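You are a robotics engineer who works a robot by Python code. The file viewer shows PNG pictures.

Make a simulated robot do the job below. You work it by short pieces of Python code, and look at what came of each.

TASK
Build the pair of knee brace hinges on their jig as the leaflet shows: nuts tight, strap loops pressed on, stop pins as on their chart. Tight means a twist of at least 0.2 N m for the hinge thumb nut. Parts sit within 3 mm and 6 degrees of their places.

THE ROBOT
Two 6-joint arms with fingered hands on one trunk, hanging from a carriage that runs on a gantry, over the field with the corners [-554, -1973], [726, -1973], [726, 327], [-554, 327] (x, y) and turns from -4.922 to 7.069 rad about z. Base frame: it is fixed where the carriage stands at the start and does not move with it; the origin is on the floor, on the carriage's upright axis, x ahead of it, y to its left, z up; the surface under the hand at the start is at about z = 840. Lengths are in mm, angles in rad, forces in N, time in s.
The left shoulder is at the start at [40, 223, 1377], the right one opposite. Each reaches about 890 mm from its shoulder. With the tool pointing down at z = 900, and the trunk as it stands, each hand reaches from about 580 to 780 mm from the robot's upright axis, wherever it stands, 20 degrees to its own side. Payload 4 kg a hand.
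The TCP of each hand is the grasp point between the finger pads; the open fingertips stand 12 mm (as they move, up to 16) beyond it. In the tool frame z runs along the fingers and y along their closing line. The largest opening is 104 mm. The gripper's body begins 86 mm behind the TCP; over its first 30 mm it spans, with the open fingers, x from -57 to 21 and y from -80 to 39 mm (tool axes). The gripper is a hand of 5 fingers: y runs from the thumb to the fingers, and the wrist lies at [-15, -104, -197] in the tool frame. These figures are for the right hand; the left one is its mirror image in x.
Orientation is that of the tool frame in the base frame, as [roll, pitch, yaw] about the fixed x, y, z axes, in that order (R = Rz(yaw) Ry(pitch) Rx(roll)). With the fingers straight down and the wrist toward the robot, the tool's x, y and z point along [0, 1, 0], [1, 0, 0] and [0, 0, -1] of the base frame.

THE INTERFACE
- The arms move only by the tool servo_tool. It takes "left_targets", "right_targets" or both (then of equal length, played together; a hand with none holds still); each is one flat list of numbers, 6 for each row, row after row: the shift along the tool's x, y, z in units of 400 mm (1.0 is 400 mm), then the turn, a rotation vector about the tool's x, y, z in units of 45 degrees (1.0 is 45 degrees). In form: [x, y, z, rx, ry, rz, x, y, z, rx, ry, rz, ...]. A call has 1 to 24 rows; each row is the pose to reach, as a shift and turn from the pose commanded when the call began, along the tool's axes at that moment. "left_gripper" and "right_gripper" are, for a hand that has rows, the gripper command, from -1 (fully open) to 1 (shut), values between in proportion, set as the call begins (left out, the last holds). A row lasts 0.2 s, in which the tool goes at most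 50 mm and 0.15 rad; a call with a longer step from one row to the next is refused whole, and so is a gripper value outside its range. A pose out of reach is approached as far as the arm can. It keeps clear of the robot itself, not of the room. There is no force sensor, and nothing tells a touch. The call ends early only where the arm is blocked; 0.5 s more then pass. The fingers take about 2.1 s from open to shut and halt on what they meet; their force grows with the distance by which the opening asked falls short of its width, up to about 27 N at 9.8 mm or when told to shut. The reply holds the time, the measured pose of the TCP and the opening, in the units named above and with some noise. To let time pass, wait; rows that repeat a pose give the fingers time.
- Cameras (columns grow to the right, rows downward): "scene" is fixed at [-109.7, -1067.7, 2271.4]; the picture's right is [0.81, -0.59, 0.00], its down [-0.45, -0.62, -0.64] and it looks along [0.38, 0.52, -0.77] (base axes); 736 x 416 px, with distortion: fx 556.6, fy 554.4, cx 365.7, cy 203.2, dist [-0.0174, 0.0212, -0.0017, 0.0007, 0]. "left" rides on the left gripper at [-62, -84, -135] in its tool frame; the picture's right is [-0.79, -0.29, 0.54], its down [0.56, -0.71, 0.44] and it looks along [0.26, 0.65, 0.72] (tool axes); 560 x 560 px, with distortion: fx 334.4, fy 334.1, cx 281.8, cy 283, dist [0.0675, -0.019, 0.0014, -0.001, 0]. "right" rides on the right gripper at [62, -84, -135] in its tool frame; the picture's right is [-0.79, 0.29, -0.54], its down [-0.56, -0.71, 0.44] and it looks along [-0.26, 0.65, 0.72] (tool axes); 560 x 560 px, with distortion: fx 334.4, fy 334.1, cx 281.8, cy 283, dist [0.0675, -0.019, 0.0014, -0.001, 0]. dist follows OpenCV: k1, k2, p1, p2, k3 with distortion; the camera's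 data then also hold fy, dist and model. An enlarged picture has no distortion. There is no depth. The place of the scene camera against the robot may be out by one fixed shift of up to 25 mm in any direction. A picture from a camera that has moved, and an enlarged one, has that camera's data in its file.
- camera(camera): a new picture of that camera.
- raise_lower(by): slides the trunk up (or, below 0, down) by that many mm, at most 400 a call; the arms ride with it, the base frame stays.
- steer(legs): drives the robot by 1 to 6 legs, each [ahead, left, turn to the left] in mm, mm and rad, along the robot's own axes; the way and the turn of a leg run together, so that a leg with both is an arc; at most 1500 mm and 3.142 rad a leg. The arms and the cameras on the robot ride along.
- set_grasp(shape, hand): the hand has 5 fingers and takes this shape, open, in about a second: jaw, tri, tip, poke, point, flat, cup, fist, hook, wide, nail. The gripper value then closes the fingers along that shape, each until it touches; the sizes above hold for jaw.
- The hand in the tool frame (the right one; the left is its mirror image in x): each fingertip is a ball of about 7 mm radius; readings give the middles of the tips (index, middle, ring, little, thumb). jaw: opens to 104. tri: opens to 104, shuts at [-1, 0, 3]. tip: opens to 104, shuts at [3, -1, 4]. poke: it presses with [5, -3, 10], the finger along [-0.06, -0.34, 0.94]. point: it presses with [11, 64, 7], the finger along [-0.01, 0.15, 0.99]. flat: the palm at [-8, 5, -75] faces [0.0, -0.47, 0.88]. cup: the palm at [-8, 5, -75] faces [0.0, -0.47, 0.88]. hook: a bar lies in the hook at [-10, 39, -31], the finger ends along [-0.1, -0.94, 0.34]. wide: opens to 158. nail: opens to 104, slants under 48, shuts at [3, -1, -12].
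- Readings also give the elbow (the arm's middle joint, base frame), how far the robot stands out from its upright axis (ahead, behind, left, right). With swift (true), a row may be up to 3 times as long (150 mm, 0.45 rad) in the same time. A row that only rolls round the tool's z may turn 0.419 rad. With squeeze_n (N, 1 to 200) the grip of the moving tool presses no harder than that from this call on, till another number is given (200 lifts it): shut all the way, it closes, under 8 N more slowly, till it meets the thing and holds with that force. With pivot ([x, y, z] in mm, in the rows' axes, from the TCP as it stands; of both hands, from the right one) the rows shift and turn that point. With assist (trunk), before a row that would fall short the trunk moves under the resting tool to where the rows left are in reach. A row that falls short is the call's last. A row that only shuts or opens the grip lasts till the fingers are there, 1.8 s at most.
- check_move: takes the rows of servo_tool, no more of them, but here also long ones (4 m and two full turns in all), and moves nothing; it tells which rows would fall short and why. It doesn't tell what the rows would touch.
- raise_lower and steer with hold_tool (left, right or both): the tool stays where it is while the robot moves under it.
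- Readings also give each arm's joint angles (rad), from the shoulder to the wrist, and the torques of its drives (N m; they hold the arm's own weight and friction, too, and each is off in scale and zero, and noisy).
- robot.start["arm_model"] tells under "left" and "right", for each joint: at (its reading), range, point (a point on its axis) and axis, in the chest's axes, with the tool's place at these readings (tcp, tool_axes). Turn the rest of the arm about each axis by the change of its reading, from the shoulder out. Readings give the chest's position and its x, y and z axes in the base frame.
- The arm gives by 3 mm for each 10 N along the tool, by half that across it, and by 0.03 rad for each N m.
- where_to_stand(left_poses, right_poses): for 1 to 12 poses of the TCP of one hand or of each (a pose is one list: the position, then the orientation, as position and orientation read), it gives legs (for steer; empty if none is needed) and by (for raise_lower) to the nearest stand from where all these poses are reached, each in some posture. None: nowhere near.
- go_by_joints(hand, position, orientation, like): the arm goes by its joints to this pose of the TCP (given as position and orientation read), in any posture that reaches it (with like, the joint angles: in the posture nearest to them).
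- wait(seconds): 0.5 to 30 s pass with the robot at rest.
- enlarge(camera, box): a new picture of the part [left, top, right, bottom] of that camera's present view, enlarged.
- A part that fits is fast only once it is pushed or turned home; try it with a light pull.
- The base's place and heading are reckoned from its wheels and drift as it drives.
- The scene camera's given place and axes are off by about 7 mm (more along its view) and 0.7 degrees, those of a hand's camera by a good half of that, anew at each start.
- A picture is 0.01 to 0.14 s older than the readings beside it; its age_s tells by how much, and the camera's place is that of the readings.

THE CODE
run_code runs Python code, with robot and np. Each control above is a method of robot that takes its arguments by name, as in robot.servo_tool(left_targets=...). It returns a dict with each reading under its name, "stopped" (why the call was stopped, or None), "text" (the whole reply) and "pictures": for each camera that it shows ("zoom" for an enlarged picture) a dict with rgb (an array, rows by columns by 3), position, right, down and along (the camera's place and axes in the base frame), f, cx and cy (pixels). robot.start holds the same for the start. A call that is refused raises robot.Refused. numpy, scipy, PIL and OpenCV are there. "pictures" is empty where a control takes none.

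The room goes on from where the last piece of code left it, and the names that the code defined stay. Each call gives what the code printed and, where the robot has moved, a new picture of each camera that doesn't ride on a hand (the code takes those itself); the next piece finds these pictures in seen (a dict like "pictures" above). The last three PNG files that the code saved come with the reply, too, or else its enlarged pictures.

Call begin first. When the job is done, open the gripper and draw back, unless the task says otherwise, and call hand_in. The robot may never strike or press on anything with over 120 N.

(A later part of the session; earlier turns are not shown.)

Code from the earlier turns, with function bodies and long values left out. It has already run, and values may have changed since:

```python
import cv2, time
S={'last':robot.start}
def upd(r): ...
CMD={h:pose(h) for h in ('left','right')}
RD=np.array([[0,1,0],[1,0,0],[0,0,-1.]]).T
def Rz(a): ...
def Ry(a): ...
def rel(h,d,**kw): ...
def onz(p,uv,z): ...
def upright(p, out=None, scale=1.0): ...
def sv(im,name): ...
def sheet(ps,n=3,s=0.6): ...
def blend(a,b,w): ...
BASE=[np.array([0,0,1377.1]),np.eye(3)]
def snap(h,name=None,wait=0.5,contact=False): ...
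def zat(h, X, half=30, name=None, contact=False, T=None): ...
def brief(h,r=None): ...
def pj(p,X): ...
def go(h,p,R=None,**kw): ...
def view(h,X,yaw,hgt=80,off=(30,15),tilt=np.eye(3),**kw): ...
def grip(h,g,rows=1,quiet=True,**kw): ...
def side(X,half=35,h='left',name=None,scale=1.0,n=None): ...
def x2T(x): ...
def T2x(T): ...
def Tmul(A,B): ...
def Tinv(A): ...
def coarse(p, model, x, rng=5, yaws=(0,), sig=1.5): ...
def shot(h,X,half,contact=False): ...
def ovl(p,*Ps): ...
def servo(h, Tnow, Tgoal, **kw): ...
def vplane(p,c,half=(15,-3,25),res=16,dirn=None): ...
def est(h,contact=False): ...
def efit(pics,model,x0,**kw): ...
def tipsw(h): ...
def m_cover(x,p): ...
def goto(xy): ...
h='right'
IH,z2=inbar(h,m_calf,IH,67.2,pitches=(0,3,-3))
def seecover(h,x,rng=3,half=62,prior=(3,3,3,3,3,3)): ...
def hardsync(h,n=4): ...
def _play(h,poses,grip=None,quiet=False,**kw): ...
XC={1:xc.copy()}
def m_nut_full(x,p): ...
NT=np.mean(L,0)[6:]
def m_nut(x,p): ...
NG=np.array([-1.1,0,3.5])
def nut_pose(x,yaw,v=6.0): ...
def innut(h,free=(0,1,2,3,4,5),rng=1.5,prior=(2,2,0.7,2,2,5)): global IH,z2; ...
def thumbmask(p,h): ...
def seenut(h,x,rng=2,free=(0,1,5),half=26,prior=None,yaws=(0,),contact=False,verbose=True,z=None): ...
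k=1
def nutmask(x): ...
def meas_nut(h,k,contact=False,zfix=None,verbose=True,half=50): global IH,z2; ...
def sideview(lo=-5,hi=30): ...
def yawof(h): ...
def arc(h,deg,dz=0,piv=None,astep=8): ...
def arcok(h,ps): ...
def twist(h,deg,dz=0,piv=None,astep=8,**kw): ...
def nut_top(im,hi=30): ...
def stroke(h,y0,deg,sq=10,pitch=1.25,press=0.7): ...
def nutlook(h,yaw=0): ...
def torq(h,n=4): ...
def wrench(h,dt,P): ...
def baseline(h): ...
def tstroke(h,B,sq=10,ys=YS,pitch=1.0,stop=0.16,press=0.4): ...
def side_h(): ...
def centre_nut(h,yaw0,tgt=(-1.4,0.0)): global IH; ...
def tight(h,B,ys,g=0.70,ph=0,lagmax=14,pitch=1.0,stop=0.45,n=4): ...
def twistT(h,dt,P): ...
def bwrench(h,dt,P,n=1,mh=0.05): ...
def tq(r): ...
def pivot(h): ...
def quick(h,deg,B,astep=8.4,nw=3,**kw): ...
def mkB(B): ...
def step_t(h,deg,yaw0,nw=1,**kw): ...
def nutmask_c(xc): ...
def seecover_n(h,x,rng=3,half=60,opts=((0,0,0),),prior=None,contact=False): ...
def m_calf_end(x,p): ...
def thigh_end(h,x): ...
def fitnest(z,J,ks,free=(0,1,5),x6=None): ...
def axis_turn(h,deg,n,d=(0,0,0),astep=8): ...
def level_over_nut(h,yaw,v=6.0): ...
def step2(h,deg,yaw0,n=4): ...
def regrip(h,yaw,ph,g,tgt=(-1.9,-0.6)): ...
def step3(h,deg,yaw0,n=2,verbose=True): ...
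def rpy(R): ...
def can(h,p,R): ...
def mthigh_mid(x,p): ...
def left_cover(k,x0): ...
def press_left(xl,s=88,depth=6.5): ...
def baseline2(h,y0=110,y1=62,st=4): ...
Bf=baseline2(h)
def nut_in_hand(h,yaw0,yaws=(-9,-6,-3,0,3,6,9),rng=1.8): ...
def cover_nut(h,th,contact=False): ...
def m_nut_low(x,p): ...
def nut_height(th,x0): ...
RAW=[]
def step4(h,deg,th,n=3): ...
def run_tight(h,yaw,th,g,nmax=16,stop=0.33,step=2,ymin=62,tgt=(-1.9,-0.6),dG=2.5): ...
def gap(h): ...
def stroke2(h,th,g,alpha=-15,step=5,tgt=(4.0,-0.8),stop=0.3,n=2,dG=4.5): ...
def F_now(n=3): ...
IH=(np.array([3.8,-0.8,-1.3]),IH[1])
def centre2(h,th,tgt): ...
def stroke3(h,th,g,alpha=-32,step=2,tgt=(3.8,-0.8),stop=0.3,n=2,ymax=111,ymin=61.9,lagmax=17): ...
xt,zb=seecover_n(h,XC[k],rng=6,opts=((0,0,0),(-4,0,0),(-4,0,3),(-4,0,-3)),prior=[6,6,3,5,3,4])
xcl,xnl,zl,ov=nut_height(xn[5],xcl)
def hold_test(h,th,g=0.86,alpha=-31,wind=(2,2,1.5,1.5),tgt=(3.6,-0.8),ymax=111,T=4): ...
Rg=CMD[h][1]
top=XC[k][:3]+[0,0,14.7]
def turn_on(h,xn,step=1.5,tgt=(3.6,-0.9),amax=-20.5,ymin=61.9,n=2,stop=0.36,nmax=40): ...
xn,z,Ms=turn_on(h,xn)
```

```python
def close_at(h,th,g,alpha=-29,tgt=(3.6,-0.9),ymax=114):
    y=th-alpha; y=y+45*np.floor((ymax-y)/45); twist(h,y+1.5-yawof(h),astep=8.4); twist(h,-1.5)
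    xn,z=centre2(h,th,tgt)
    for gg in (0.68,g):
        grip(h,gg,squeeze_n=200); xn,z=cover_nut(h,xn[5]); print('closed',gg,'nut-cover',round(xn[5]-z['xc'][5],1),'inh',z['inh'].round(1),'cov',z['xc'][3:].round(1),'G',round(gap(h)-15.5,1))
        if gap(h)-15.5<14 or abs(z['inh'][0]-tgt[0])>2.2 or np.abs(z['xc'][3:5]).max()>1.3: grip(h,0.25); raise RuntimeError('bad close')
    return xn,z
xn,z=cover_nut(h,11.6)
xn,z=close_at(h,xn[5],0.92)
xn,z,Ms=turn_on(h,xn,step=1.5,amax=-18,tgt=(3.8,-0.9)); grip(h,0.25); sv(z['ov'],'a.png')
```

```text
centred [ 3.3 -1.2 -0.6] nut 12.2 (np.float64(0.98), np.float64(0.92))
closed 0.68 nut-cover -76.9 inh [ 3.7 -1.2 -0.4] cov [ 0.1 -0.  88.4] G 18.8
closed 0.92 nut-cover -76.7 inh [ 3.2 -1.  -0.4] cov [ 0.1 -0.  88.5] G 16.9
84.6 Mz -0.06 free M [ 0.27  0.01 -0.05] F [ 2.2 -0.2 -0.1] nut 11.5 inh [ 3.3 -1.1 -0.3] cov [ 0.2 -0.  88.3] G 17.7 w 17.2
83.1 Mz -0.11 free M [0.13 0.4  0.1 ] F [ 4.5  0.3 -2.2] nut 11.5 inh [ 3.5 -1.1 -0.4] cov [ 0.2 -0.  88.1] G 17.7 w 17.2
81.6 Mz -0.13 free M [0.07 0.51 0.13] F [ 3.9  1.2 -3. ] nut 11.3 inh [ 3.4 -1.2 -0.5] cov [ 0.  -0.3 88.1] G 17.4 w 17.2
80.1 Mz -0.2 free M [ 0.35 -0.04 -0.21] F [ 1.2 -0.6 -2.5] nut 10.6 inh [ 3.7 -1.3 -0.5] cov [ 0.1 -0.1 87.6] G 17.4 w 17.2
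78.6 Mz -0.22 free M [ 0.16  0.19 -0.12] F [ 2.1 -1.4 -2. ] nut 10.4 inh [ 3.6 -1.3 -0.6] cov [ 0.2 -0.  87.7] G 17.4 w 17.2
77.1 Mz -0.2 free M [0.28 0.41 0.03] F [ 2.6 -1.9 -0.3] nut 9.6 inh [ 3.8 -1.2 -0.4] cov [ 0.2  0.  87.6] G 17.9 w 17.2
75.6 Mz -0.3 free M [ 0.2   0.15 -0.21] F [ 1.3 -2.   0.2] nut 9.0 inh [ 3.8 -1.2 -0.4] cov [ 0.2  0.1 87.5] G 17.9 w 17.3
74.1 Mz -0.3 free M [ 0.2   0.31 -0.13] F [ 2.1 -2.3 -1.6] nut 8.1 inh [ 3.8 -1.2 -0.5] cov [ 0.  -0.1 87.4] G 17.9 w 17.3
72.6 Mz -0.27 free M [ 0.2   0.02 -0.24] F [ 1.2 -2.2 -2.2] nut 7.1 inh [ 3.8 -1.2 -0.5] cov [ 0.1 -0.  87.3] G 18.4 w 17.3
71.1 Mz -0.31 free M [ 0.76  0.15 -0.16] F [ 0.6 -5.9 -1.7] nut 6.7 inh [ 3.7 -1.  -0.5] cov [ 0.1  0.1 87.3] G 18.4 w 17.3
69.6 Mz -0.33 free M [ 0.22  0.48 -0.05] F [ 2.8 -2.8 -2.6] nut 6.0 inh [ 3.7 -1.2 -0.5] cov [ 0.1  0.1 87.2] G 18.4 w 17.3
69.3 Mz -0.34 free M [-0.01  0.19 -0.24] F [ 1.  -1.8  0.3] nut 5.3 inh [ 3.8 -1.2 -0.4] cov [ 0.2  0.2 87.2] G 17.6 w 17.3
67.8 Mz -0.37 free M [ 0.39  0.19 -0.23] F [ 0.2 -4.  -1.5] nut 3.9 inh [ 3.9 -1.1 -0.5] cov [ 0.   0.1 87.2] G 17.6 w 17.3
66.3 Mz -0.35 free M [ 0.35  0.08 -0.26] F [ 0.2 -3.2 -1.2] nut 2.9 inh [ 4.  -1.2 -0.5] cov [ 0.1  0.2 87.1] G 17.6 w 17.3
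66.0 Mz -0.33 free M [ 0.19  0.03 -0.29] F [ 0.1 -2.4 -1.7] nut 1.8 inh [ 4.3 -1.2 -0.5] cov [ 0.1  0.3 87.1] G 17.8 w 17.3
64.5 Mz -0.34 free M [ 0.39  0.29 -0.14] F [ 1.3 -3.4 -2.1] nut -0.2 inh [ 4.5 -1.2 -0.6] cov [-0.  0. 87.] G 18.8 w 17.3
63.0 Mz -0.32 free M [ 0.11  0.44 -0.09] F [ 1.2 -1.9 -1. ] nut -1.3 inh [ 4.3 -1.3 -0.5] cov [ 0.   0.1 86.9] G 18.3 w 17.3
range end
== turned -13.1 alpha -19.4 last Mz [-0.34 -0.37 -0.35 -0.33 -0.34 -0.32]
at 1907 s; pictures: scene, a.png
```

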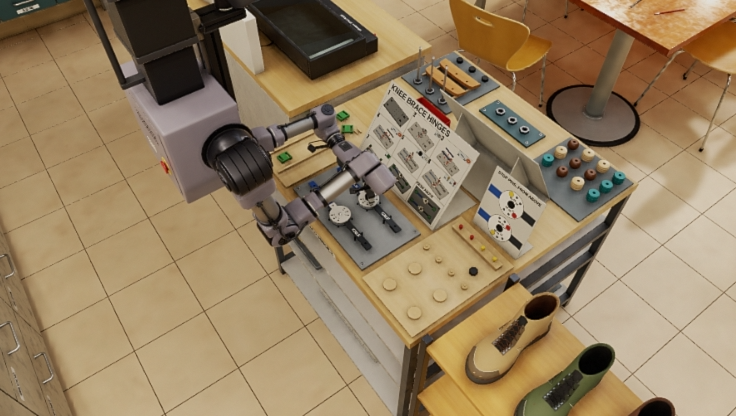

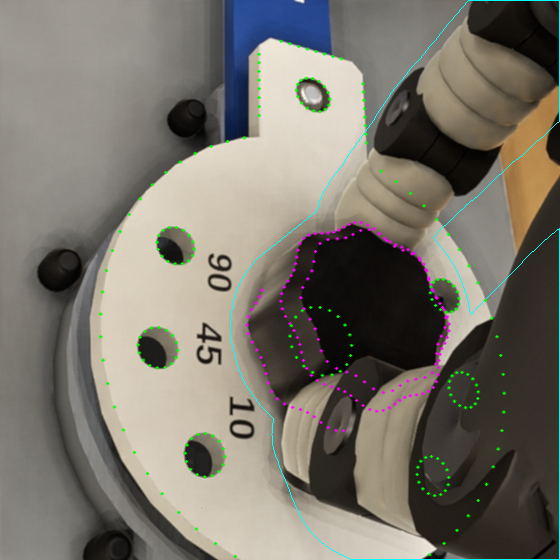

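```python
import inspect
h='right';k=1
rel('left',[0,0,7],quiet=True,step=1.5); rel('left',[0,0,45],step=15)
twist('right',90-yawof('right'),astep=6)
rel('right',[0,0,45],step=12); upd(robot.wait(seconds=0.5))
xc,z=seecover_n('right',XC[1]); 
a=snap('right'); b=snap('left')
sv(sheet([z['ov'],upright(a,out=560),upright(b,out=560)],3,1.0),'a.png')
```

```text
left t 1909.5 cmd [563.3 -36.9 916.7] fk-cmd [-0.4  0.7  1.1] [-0.2 -0.8 -0.2] w 0.0  
right t 1913.3 cmd [ 559.2 -123.1  932. ] fk-cmd [-0.5  1.4  0.6] [-0.1 -0.1 -0.3] w 39.2  
cover [ 556.9  -124.52  873.53    0.17    0.     88.51] q 0.96
at 1915 s; pictures: scene, a.png
```

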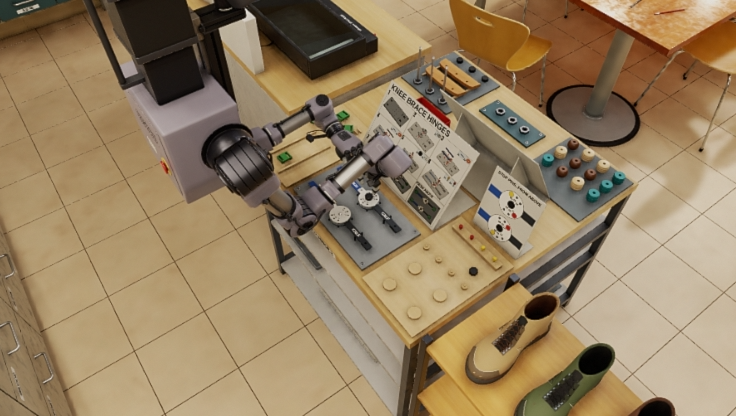

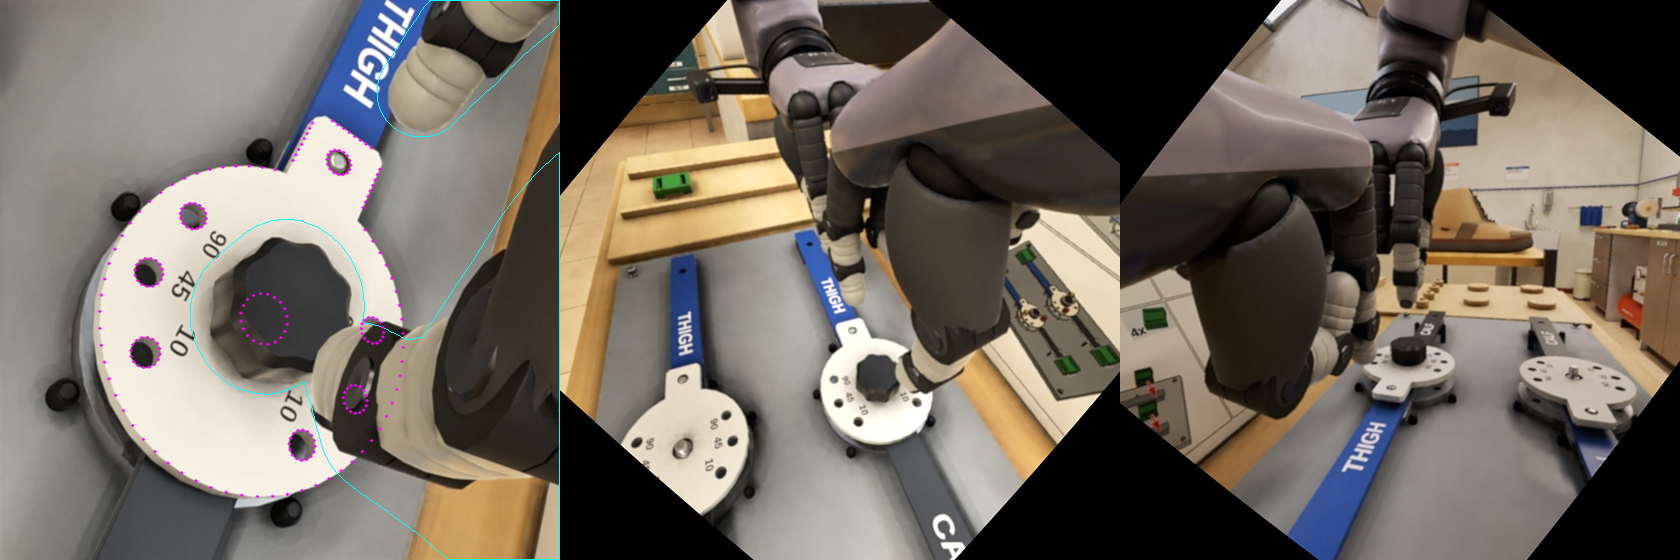

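```python
XC[1]=np.r_[xc[:3],0,0,xc[5]]
RO=Rz(-75)@Ry(-35)@RD
rel('left',[0,0,45],quiet=True)
go('left',BASE[0]*[1,1,0]+[470,130,975],RO)
rel('right',[0,0,30],quiet=True)
go('right',BASE[0]*[1,1,0]+[470,-320,965],Rz(60)@RD)
upd(robot.set_grasp(shape='tri',hand='right')); grip('right',0.2,squeeze_n=200)
goto([110,-205])
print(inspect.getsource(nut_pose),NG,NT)
view('right',[655,-517,863],20,hgt=70,off=(25,0))
z=shot('right',[655,-517,863],60); sv(z['rgb'],'a.png')
```

```text
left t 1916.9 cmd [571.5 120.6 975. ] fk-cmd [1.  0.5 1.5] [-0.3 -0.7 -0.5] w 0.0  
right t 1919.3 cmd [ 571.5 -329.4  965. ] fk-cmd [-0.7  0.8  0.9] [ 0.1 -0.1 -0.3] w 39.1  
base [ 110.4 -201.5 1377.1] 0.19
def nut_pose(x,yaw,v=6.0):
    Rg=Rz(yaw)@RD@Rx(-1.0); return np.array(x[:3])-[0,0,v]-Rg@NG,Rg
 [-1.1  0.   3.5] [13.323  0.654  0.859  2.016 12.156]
at 1928 s; pictures: scene, a.png
```

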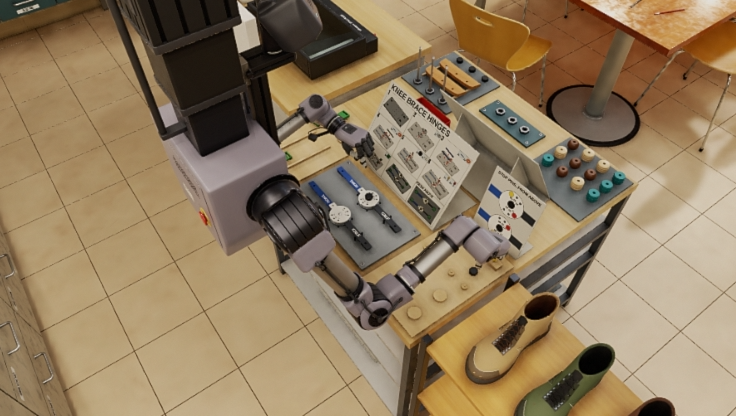

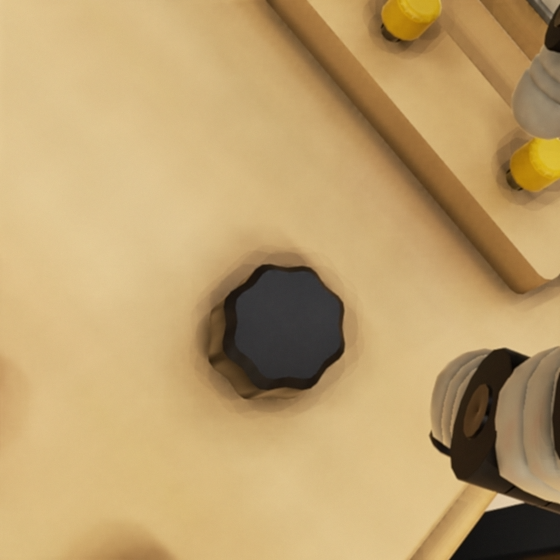

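```python
c0=onz(z,(284,327),862.5); print(c0)
x,z1=seenut('right',np.r_[c0,0,0,0],rng=3,free=(0,1,2,5),yaws=(-15,-7,0,7,15,22))
view('right',x[:3],-30,hgt=45,off=(10,0))
x2,z2_=seenut('right',x,rng=3,free=(0,1,2,5))
xx=efit([z1,z2_],m_nut,x2,free=[0,1,2,5],search=(1,0.6,0.4))
sv(sheet([z1['ov'],z2_['ov']],2,1.0),'a.png')
```

```text
[ 650.211 -525.06   862.5  ]
fit [ 651.96 -525.18  861.6     0.      0.     25.36] n 152 good 0.99 med 0.023
fit [ 650.93 -525.46  861.59    0.      0.     25.33] n 152 good 0.98 med 0.019
fit [ 651.73 -525.16  862.14    0.      0.     25.47] n 304 good 0.69 med 0.045
at 1930 s; pictures: scene, a.png
```

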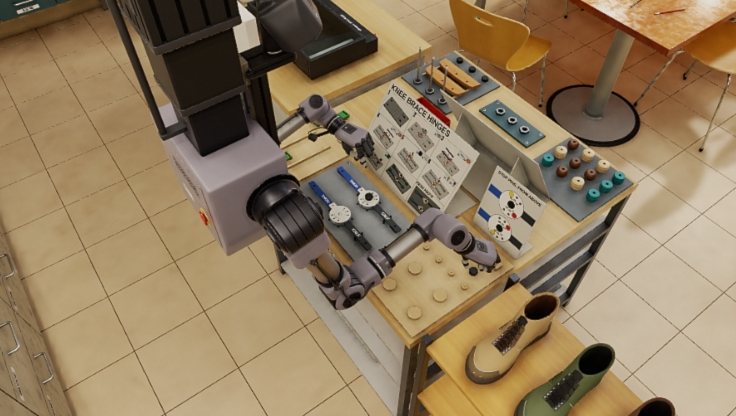

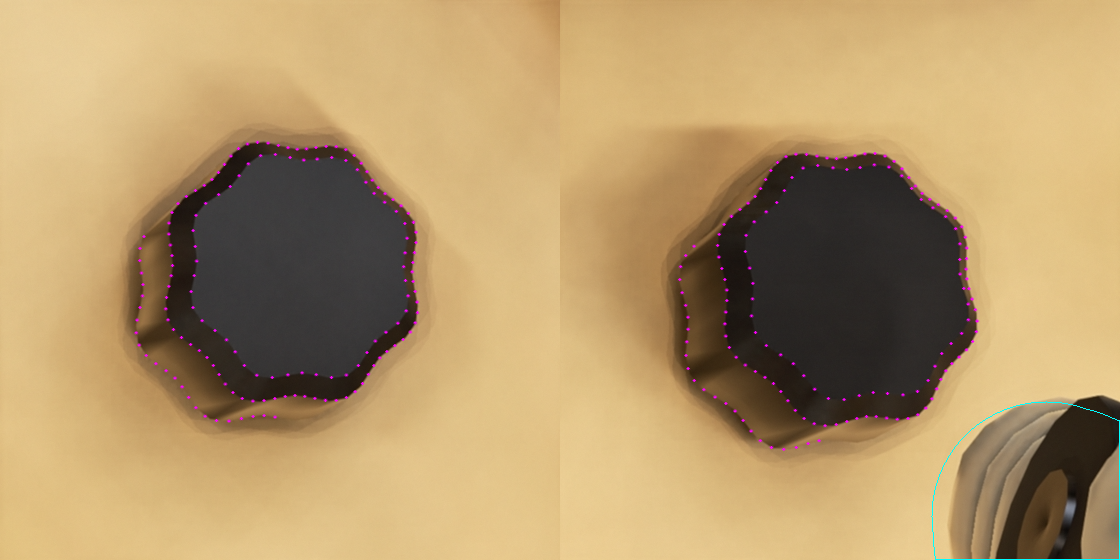

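```python
h='right'; x=xx.copy(); x[2]=862.0
p,R=nut_pose(x,25.4,5.3)
go(h,p+[0,0,25],R); upd(robot.wait(seconds=0.5))
x,z1=seenut(h,x,rng=2,free=(0,1,2,5)); 
p,R=nut_pose(x,x[5],5.3); go(h,p+[0,0,8],R,step=10); upd(robot.wait(seconds=0.5))
x,z2_=seenut(h,x,rng=2,free=(0,1,2,5))
print(((tipsw(h)-x[:3])).round(1))
sv(sheet([z1['ov'],z2_['ov']],2,1.0),'a.png')
```

```text
right t 1932.0 cmd [ 651.2 -524.2  885.2] fk-cmd [-0.9 -0.1  1. ] [-0.1 -0.3 -0.1] w 42.4  
fit [ 651.53 -525.42  861.68    0.      0.     25.56] n 137 good 0.95 med 0.025
right t 1933.3 cmd [ 651.  -524.5  867.9] fk-cmd [-1.5  0.3  0.2] [ 0.  -0.2 -0.4] w 42.4  
fit [ 651.35 -525.74  861.59    0.      0.     25.7 ] n 137 good 0.91 med 0.033
[[ 21.3  20.6   2.7]
 [ 29.6   4.7   2.7]
 [-27.1 -11.3   2.7]]
at 1934 s; pictures: scene, a.png
```

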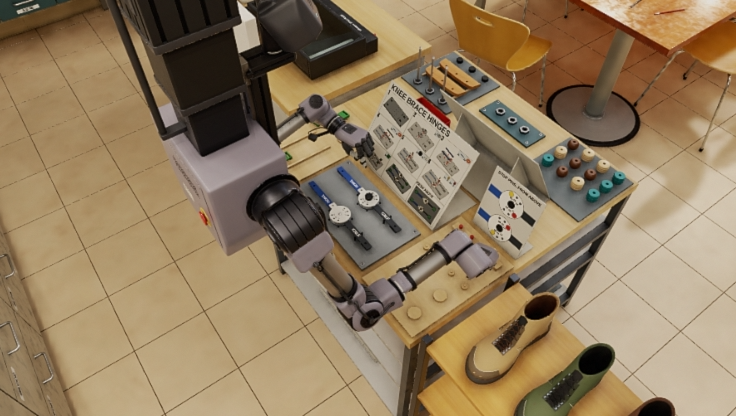

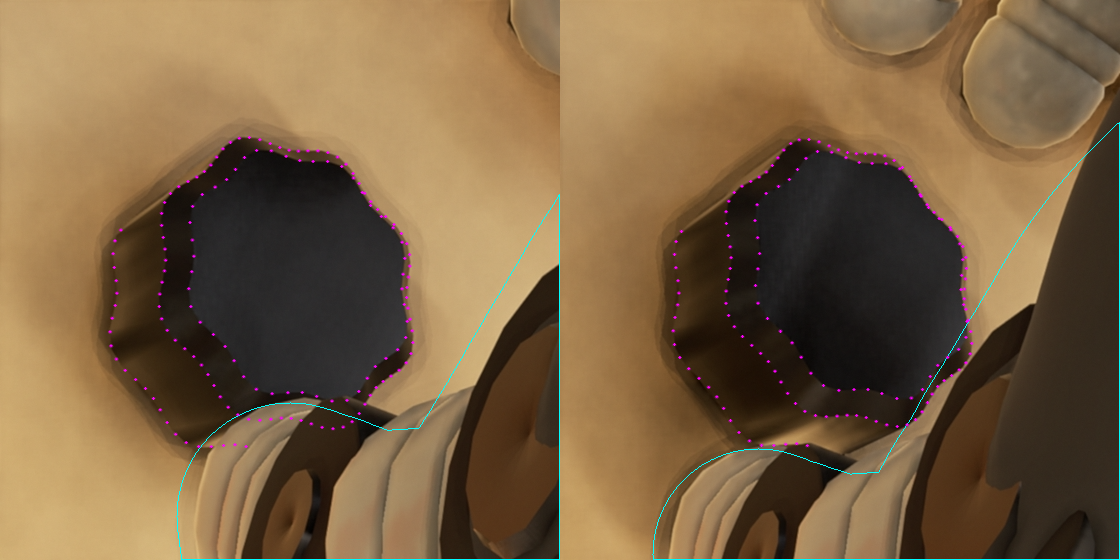

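```python
p,R=nut_pose(x,x[5],5.3); go(h,p,R,step=4); upd(robot.wait(seconds=0.5))
IH=Tmul(Tinv(est(h)),x2T(x)); print(IH[0])
grip(h,0.4,squeeze_n=200); grip(h,1.0,squeeze_n=10,quiet=False)
rel(h,[0,0,8],step=3,quiet=True); rel(h,[0,0,25],step=8); upd(robot.wait(seconds=0.5))
x1=innut(h); sv(z2['ov'],'a.png')
```

```text
right t 1934.7 cmd [ 650.8 -524.8  859.8] fk-cmd [-0.9  0.7  0.3] [ 0.1 -0.2 -0.5] w 42.4  
[-1.256  0.175 -1.754]
grip 1.0 w 19.8 [[7.6, 16.5, 3.4], [-9.8, 15.5, 3.7], [-26.9, -6.2, -64.3], [-42.0, -9.3, -67.9], [0.5, -18.4, 2.7]]
right t 1942.3 cmd [ 650.8 -524.8  892.8] fk-cmd [-0.9 -0.2  0.1] [-0.1 -0.2 -0. ] w 19.8  
fit [ 652.27 -525.18  894.7    -1.13    0.52   27.65] n 92 good 0.88 med 0.024
IH [-1.08  1.26 -1.87] change [ 0.18  1.09 -0.11] [ 0.51 -1.1  -1.9 ] tips r [17.7 16.8 19.6] z [-4.7 -5.4 -5.1] w 19.8
at 1943 s; pictures: scene, a.png
```

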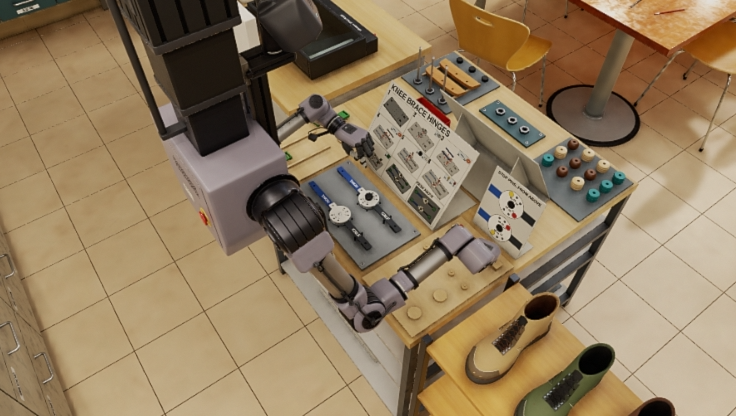

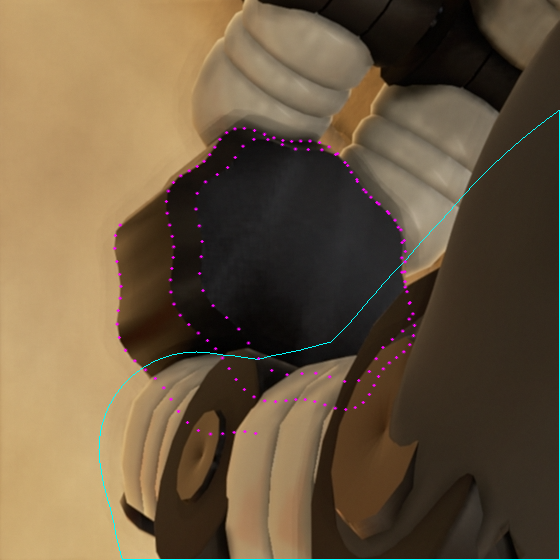

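```python
k=0
rel(h,[0,0,45],step=15,quiet=True)
go(h,BASE[0]*[1,1,0]+[530,-340,935],step=20)
goto([-85.5,BASE[0][1]]); goto([-85.5,218.6])
go('left',BASE[0]*[1,1,0]+[503,81,965],RO)
upd(robot.wait(seconds=0.5)); hardsync(h,3)
x1=innut(h); a=z2['ov']
xc,z=seecover(h,XC[0],rng=5)
sv(sheet([a,z['ov']],2,1.0),'a.png')
```

```text
right t 1944.6 cmd [ 640.4 -541.5  935. ] fk-cmd [-0.2 -0.5  1.3] [-0.  -0.3 -0. ] w 18.6  
base [ -87.3 -201.  1377.1] 0.25
base [ -85.6  221.8 1377.1] 0.21
left t 1951.1 cmd [417.4 302.8 965. ] fk-cmd [ 0.5 -0.8  2. ] [-0.3 -0.8 -0.6] w 0.0  
fit [ 445.49 -119.6   937.77   -0.7    -0.27   27.92] n 92 good 0.88 med 0.027
IH [-1.25  0.56 -1.92] change [-0.17 -0.71 -0.05] [-0.55  0.55 -0.27] tips r [17.9 16.2 19. ] z [-5.1 -5.1 -5.2] w 19.0
fit [ 443.28 -121.97  874.09    0.08    0.06   88.6 ] n 174 good 0.93 med 0.032
at 1953 s; pictures: scene, a.png
```

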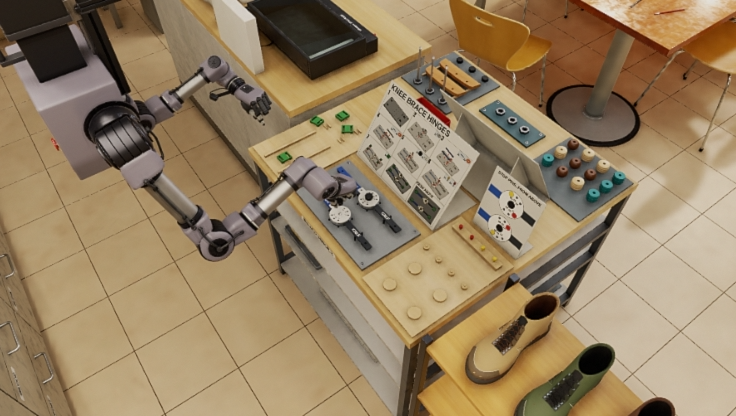

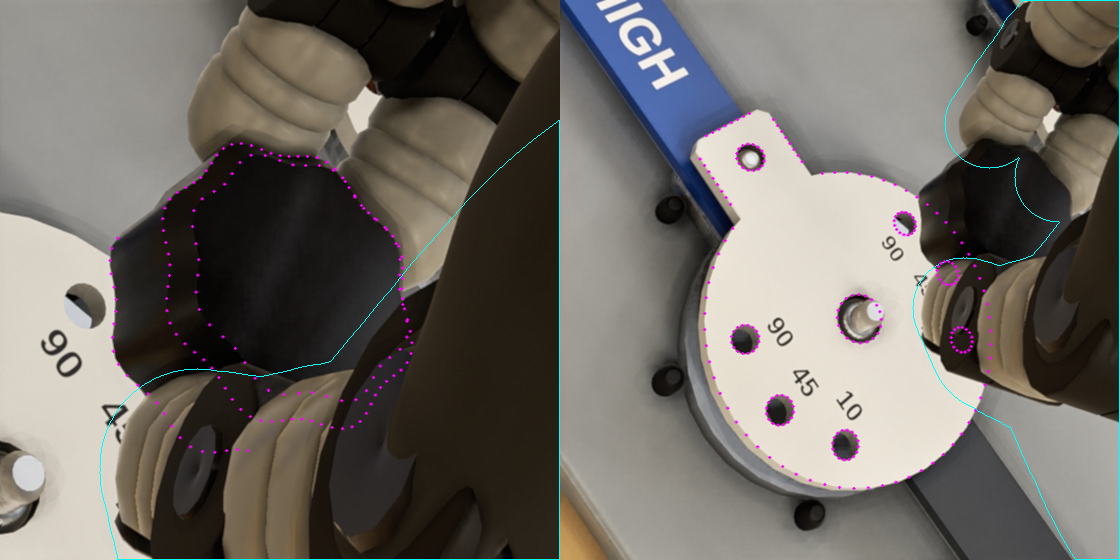

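```python
XC[0]=np.r_[xc[:3],0,0,xc[5]]
xg=np.r_[XC[0][:3]+[0,0,34],0,0,100]
T=Tmul(x2T(xg),Tinv(IH)); go(h,T[0]+[0,0,8],T[1],step=10); go(h,T[0],T[1],step=4); upd(robot.wait(seconds=0.5))
for i in range(2):
    d=meas_nut(h,0)
    if np.hypot(*d[:2])<0.35: break
    rel(h,[-d[0],-d[1],0],quiet=True); upd(robot.wait(seconds=0.5))
XL,zl=left_cover(0,XC[0]); print(yawof(h))
sv(sheet([z2['ov'],zl['ov'],cv2.resize(sideview(-5,40),(560,560))],3,1.0),'a.png')
```

```text
right t 1955.8 cmd [ 442.1 -122.7  914.2] fk-cmd [0.5 0.8 0. ] [-0.1  0.  -0. ] w 17.2  
right t 1957.2 cmd [ 442.1 -122.7  906.2] fk-cmd [-0.8 -1.3 -0.4] [-0.2  0.1 -0.1] w 17.3  
nut-cover [-0.31 -2.03 34.48  2.23 -0.12 98.85] cover-map [-0.09  1.35 -0.53 -0.01] q 0.91 0.94
nut-cover [  0.55   0.64  34.45   2.55   0.08 101.77] cover-map [ 0.07  1.09 -0.37  0.01] q 0.92 0.96
fit [ 444.57 -118.68  869.13    0.74    0.     89.04] n 183 good 0.97 med 0.06
97.75656426485112
at 1960 s; pictures: scene, a.png
```

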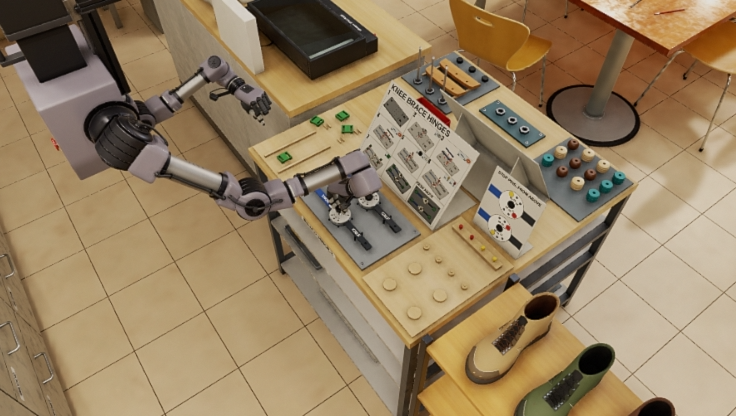

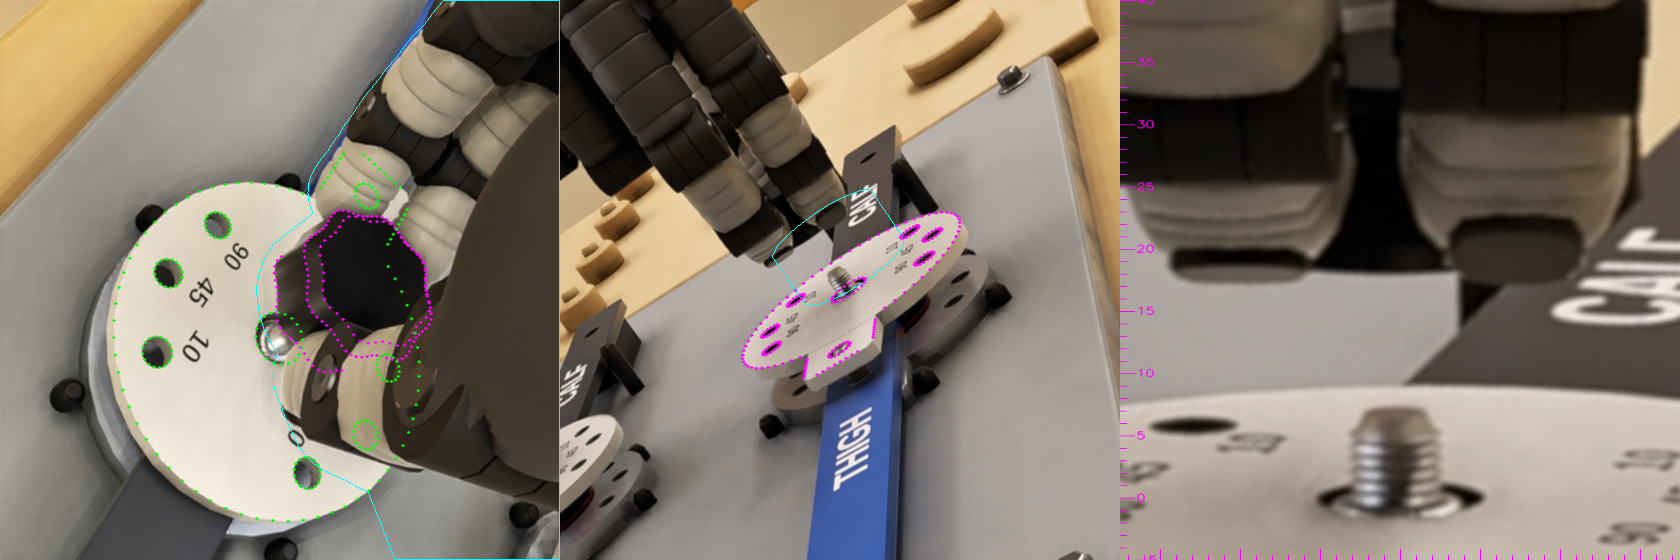

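```python
rel(h,[-0.4,-0.3,-10.5],step=3,quiet=True); upd(robot.wait(seconds=0.5))
x1=innut(h)
for i in range(3):
    d=meas_nut(h,0)
    if np.hypot(*d[:2])<0.4: break
    rel(h,[-d[0]*0.7,-d[1]*0.7,0],quiet=True); upd(robot.wait(seconds=0.5))
sv(np.hstack([z2['ov'],sideview()]),'a.png')
```

```text
fit [ 442.49 -120.81  897.33    2.42   -0.03   99.46] n 93 good 0.98 med 0.03
IH [-1.14  0.77 -1.66] change [0.11 0.21 0.26] [0.02 2.4  0.56] tips r [18.4 17.  18.4] z [-5.3 -5.  -5.1] w 17.7
nut-cover [-0.85  0.34 23.7   2.46  0.07 99.6 ] cover-map [ 0.04  0.81 -0.47  0.03] q 0.88 0.97
nut-cover [-0.91  0.2  23.7   2.44  0.07 99.59] cover-map [ 0.6   0.78 -0.45  0.08] q 0.88 0.97
nut-cover [-0.07 -0.37 23.69  2.41  0.1  99.59] cover-map [ 0.35  1.1  -0.45  0.08] q 0.86 0.97
at 1963 s; pictures: scene, a.png
```

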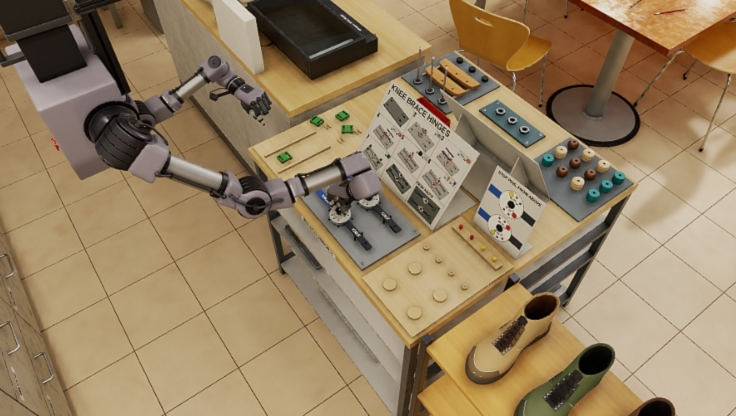

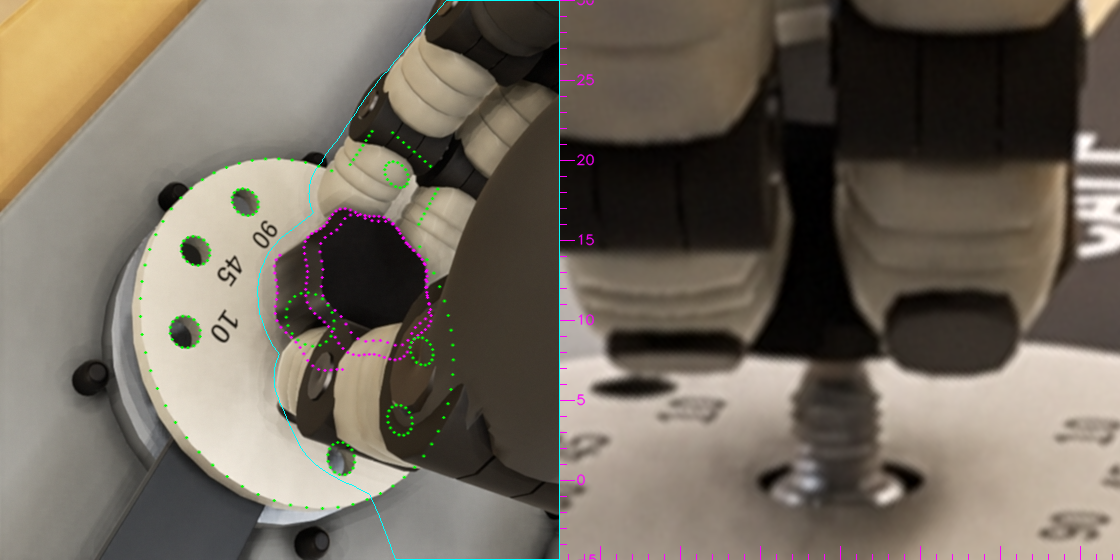

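```python
xn=z2['x'].copy(); xg=np.r_[z2['xc'][:2],xn[2],0.4,0,xn[5]]
servo(h,x2T(xn),x2T(xg),quiet=True); upd(robot.wait(seconds=0.5))
for i in range(3):
    d=meas_nut(h,0)
    if np.hypot(*d[:2])<0.45: break
    rel(h,[-d[0]*0.7,-d[1]*0.7,0],quiet=True); upd(robot.wait(seconds=0.5))
ims=[]
for i in range(3):
    rel(h,[-d[0]*0.4,-d[1]*0.4,-1.7],step=1,quiet=True); upd(robot.wait(seconds=0.5)); brief(h)
    d=meas_nut(h,0); ims.append(sideview())
    if np.hypot(*d[:2])>1: break
sv(np.hstack(ims),'a.png')
```

```text
nut-cover [ 0.18  0.76 23.82 -1.26 -0.24 99.91] cover-map [ 0.14  0.52 -0.65  0.01] q 0.87 0.96
nut-cover [  1.01   0.13  23.78  -1.21  -0.24 100.06] cover-map [-0.69  0.59 -0.57  0.08] q 0.86 0.95
nut-cover [-0.49 -0.11 23.7  -1.3  -0.25 99.95] cover-map [-0.02  0.74 -0.55  0.09] q 0.84 0.95
right t 1968.2 cmd [ 442.5 -122.1  893.9] fk-cmd [-0.9 -1.1  0.5] [ 0.   0.  -0.1] w 18.5  
nut-cover [-0.35 -0.43 22.44 -1.4  -0.27 99.56] cover-map [ 0.3   1.05 -0.81  0.06] q 0.87 0.95
right t 1969.3 cmd [ 442.6 -121.9  892.2] fk-cmd [-0.4 -1.1  0.7] [-0.  -0.1 -0.1] w 18.5  
nut-cover [-0.25 -0.17 20.61 -1.5  -0.19 99.49] cover-map [ 0.4   0.97 -0.65  0.07] q 0.87 0.95
right t 1970.7 cmd [ 442.7 -121.8  890.5] fk-cmd [-0.   0.5  0.6] [ 0.1 -0.1 -0. ] w 15.5  
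nut-cover [-1.11  2.39 19.1   0.53 -0.04 94.6 ] cover-map [ 0.09  0.6  -0.86  0.01] q 0.27 0.96
at 1971 s; pictures: scene, a.png
```

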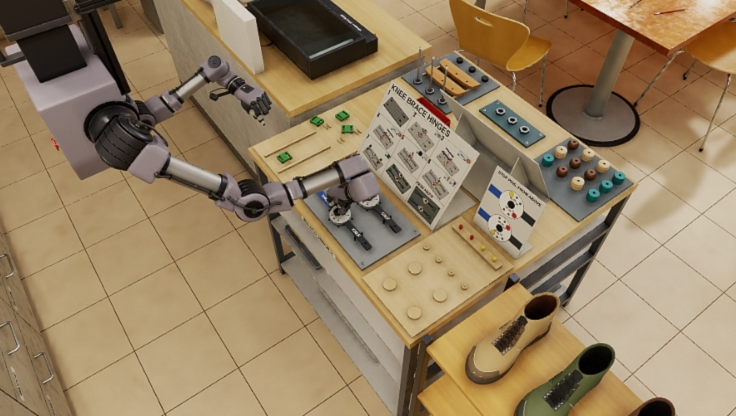

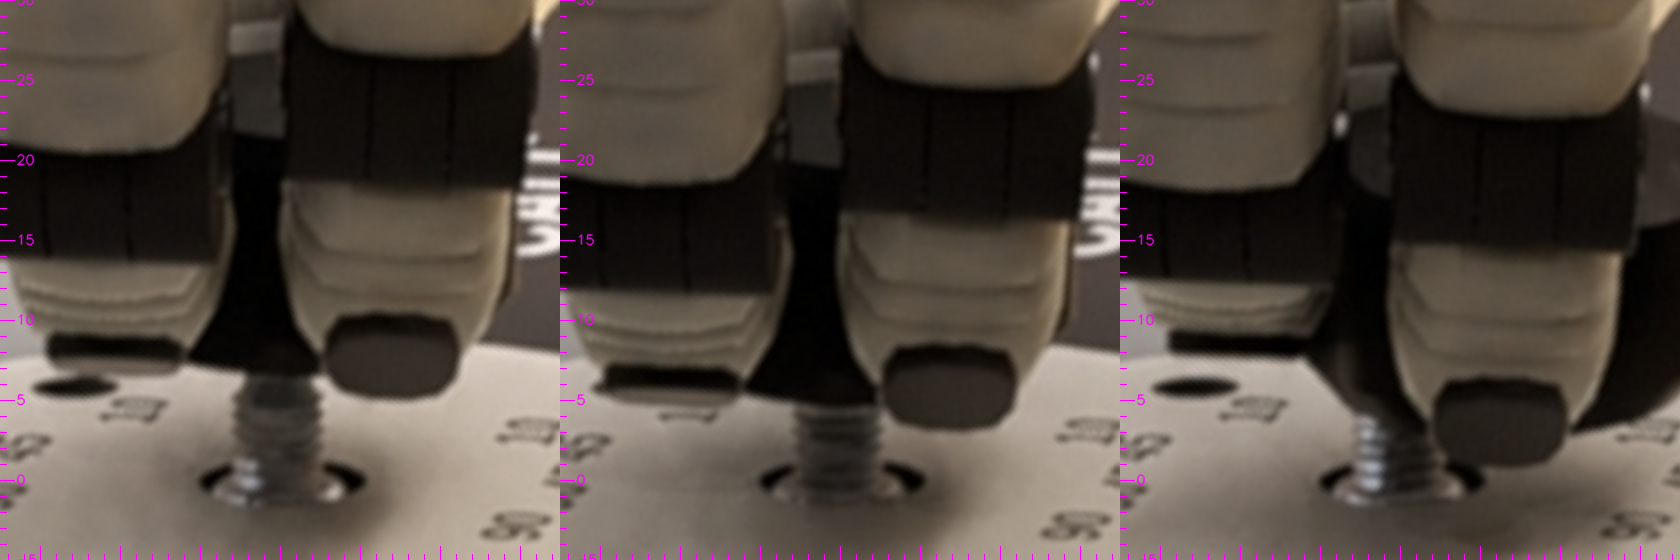

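```python
r=S['last']; print(r['right_width'],r['right_fingertips'])
z=zat(h,XC[0][:3]+[0,0,12],35); zl=side(XC[0][:3]+[0,0,10],45,n=560)
r=S['last']; print(r['right_width'],r['right_fingertips'])
sv(np.hstack([z['rgb'],zl['up']]),'a.png')
```

```text
15.5 [[6.4, 17.5, 3.7], [-10.3, 7.8, 2.1], [-27.9, -4.3, -66.1], [-42.6, -6.6, -69.4], [0.5, -11.3, 1.1]]
15.5 [[6.4, 17.5, 3.7], [-10.3, 7.8, 2.1], [-27.9, -4.3, -66.1], [-42.6, -6.6, -69.4], [0.5, -11.3, 1.1]]
at 1971 s; pictures: a.png
```

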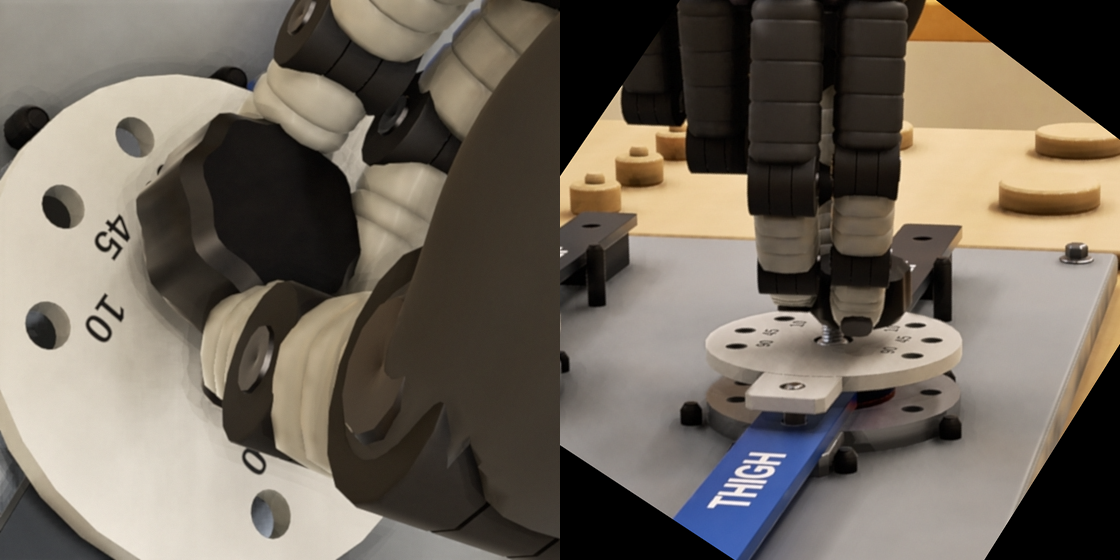

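```python
T=est(h); x0=T2x(Tmul(T,(IH[0]+[9,0,0],IH[1]))); x0[3:5]=0
zz=thumbmask(shot(h,x0[:3]-[0,0,4],28),h); best=[]
for dy in range(-22,23,6):
    xx=x0+[0,0,0,0,0,dy]; xx=coarse(zz,m_nut,xx,rng=4)
    xx=efit([zz],m_nut,xx,search=(1.2,0.8,0.5,0.3),thr=2.0,prior=(4,4,2,5,5,10),verbose=False); best.append((S['q'],xx))
best.sort(key=lambda t:-t[0]); 
for q,xx in best[:4]: print(round(q,2),xx.round(2))
xn=best[0][1]; xc,zc=seecover_n(h,XC[0],half=50)
print('in hand',T[1].T@(xn[:3]-T[0]),'nut-cover',xn[:3]-xc[:3]); t=(tipsw(h)-xn[:3])@x2T(xn)[1]; print(t.round(1),np.hypot(t[:,0],t[:,1]).round(1))
sv(np.hstack([ovl(zz,m_nut(xn,zz)[0]),vplane(zat('left',XC[0][:3]+[0,0,10],30),XL[:3],half=(25,-5,30))]),'a.png')
```

```text
0.84 [ 436.6  -118.25  893.86    1.17    4.2   108.47]
0.84 [ 436.59 -118.26  893.87    1.17    4.2   108.47]
0.84 [ 436.59 -118.26  893.87    1.17    4.2   108.47]
0.84 [ 436.59 -118.27  893.88    1.18    4.2   108.5 ]
cover [ 443.36 -121.38  873.25    0.13    0.03   88.67] q 0.96
in hand [ 5.531  4.381 -3.279] nut-cover [-6.769  3.127 20.605]
[[ 13.6  -1.9  -5.7]
 [  0.9 -16.4  -4.5]
 [-15.9  -2.3  -5.7]] [13.7 16.5 16.1]
at 1971 s; pictures: a.png
```

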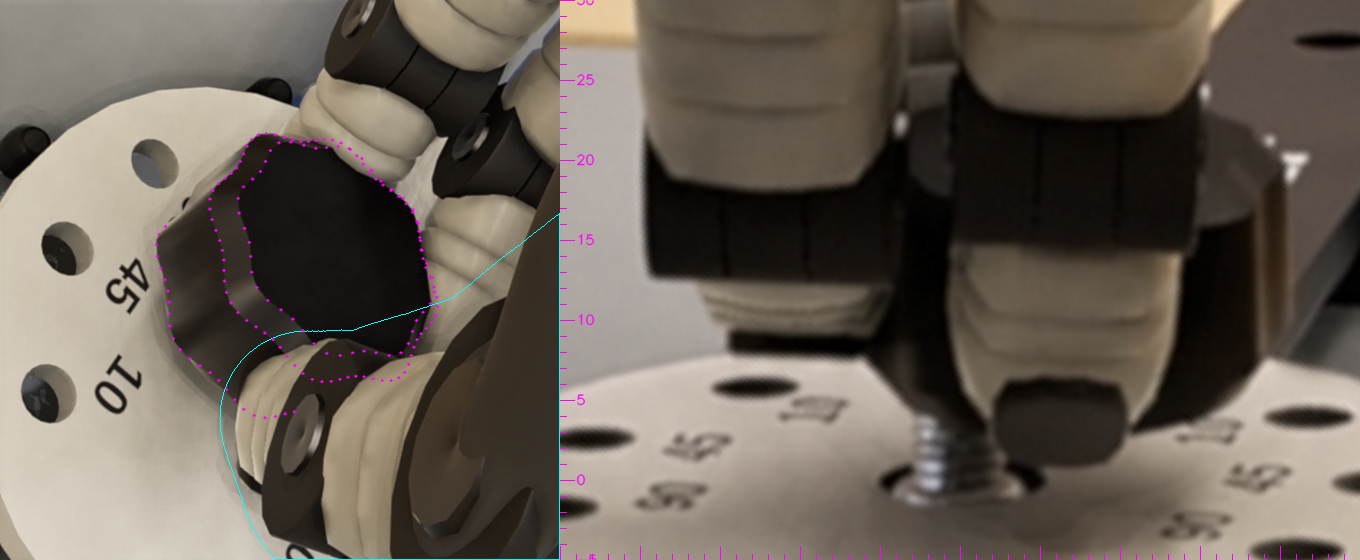

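```python
IH=Tmul(Tinv(T),x2T(xn))
def nut6(h,rng=2,half=50):
    global IH,z2
    T=est(h); x=T2x(Tmul(T,IH)); z=shot(h,x[:3]+T[1]@[8,-4,12],half); zq=dict(z); zq['mask']=z['mask'].copy()
    for P in nutmask(x): cv2.fillConvexPoly(zq['mask'],cv2.convexHull(pj(z,P).astype(np.int32)),0)
    xc=efit([zq],m_cover,coarse(zq,m_cover,XC[k],rng=2),free=[0,1,2,5],search=(1.0,0.6,0.4),prior=[3,3,1,1,1,1],verbose=False); qc=S['q']
    zz=thumbmask(shot(h,x[:3]-[0,0,4],26),h)
    xn=efit([zz],m_nut,coarse(zz,m_nut,x,rng=rng),search=(1.0,0.6,0.3),thr=2.0,prior=(4,4,1.5,4,4,10),verbose=False); qn=S['q']
    c,R=x2T(xn); b=c-R[:,2]*14.7-xc[:3]; I2=Tmul(Tinv(zz['T']),(c,R))
    print('top-cover',(c-xc[:3]).round(2),'bottom',b.round(2),'axis',np.degrees(R[:2,2]).round(1),'inh',I2[0].round(1),'q',round(qn,2),round(qc,2),'tips',np.array(S['last'][h+'_fingertips'])[[0,1,4],1])
    if qn>0.7: IH=I2
    zz['ov']=ovl(zz,m_nut(xn,zz)[0]); zz['x']=xn; zz['xc']=xc; z2=zz; return b,qn
rel(h,[0,0,3],step=1.5,quiet=True); upd(robot.wait(seconds=0.5))
b,q=nut6(h); ims=[z2['ov'],sideview()]
sv(np.hstack(ims),'a.png')
```

```text
top-cover [-7.46  2.97 22.57] bottom [-6.99  1.84  7.92] axis [-1.8  4.4] inh [ 6.1  4.2 -3. ] q 0.83 0.96 tips [ 17.5   7.  -10.7]
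at 1972 s; pictures: scene, a.png
```

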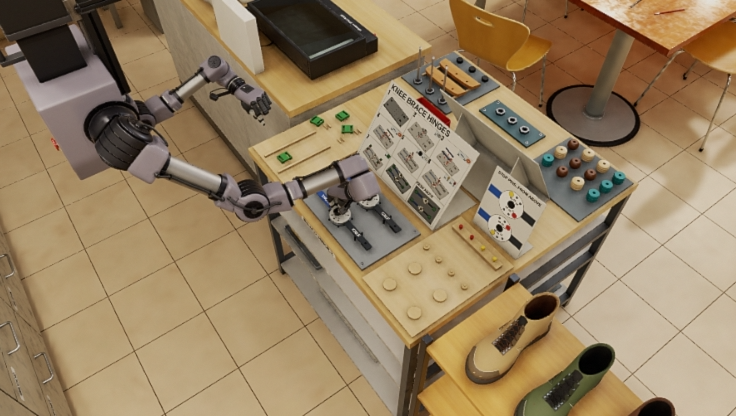

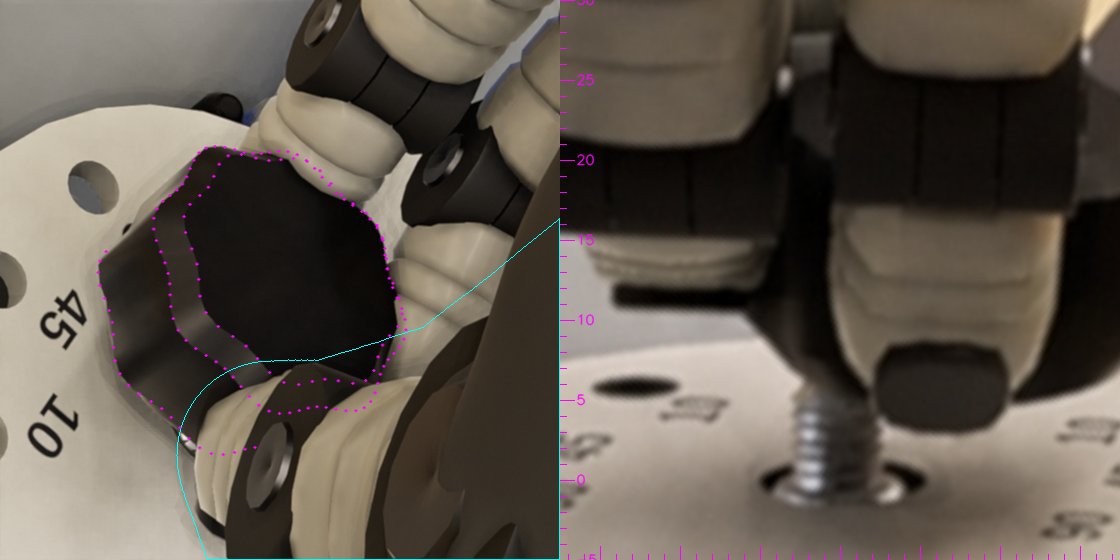

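```python
xn=z2['x'].copy(); xg=np.r_[z2['xc'][:2],xn[2]+1.0,0,0,xn[5]]
Tg=blend(x2T(xn),x2T(xg),0.7); Tg=(np.r_[z2['xc'][:2],xn[2]+1.0-14.7]+Tg[1][:,2]*14.7,Tg[1])
rel(h,[0,0,1],quiet=True); xn[2]+=1
servo(h,x2T(xn),Tg,quiet=True,step=4); upd(robot.wait(seconds=0.5))
b,q=nut6(h); ims=[z2['ov'],sideview()]
sv(np.hstack(ims),'a.png')
```

```text
top-cover [-0.63  0.72 23.58] bottom [-0.28  0.69  8.88] axis [-1.4  0.1] inh [ 6.6  4.5 -2.6] q 0.79 0.91 tips [ 17.5   4.7 -10.7]
at 1974 s; pictures: scene, a.png
```

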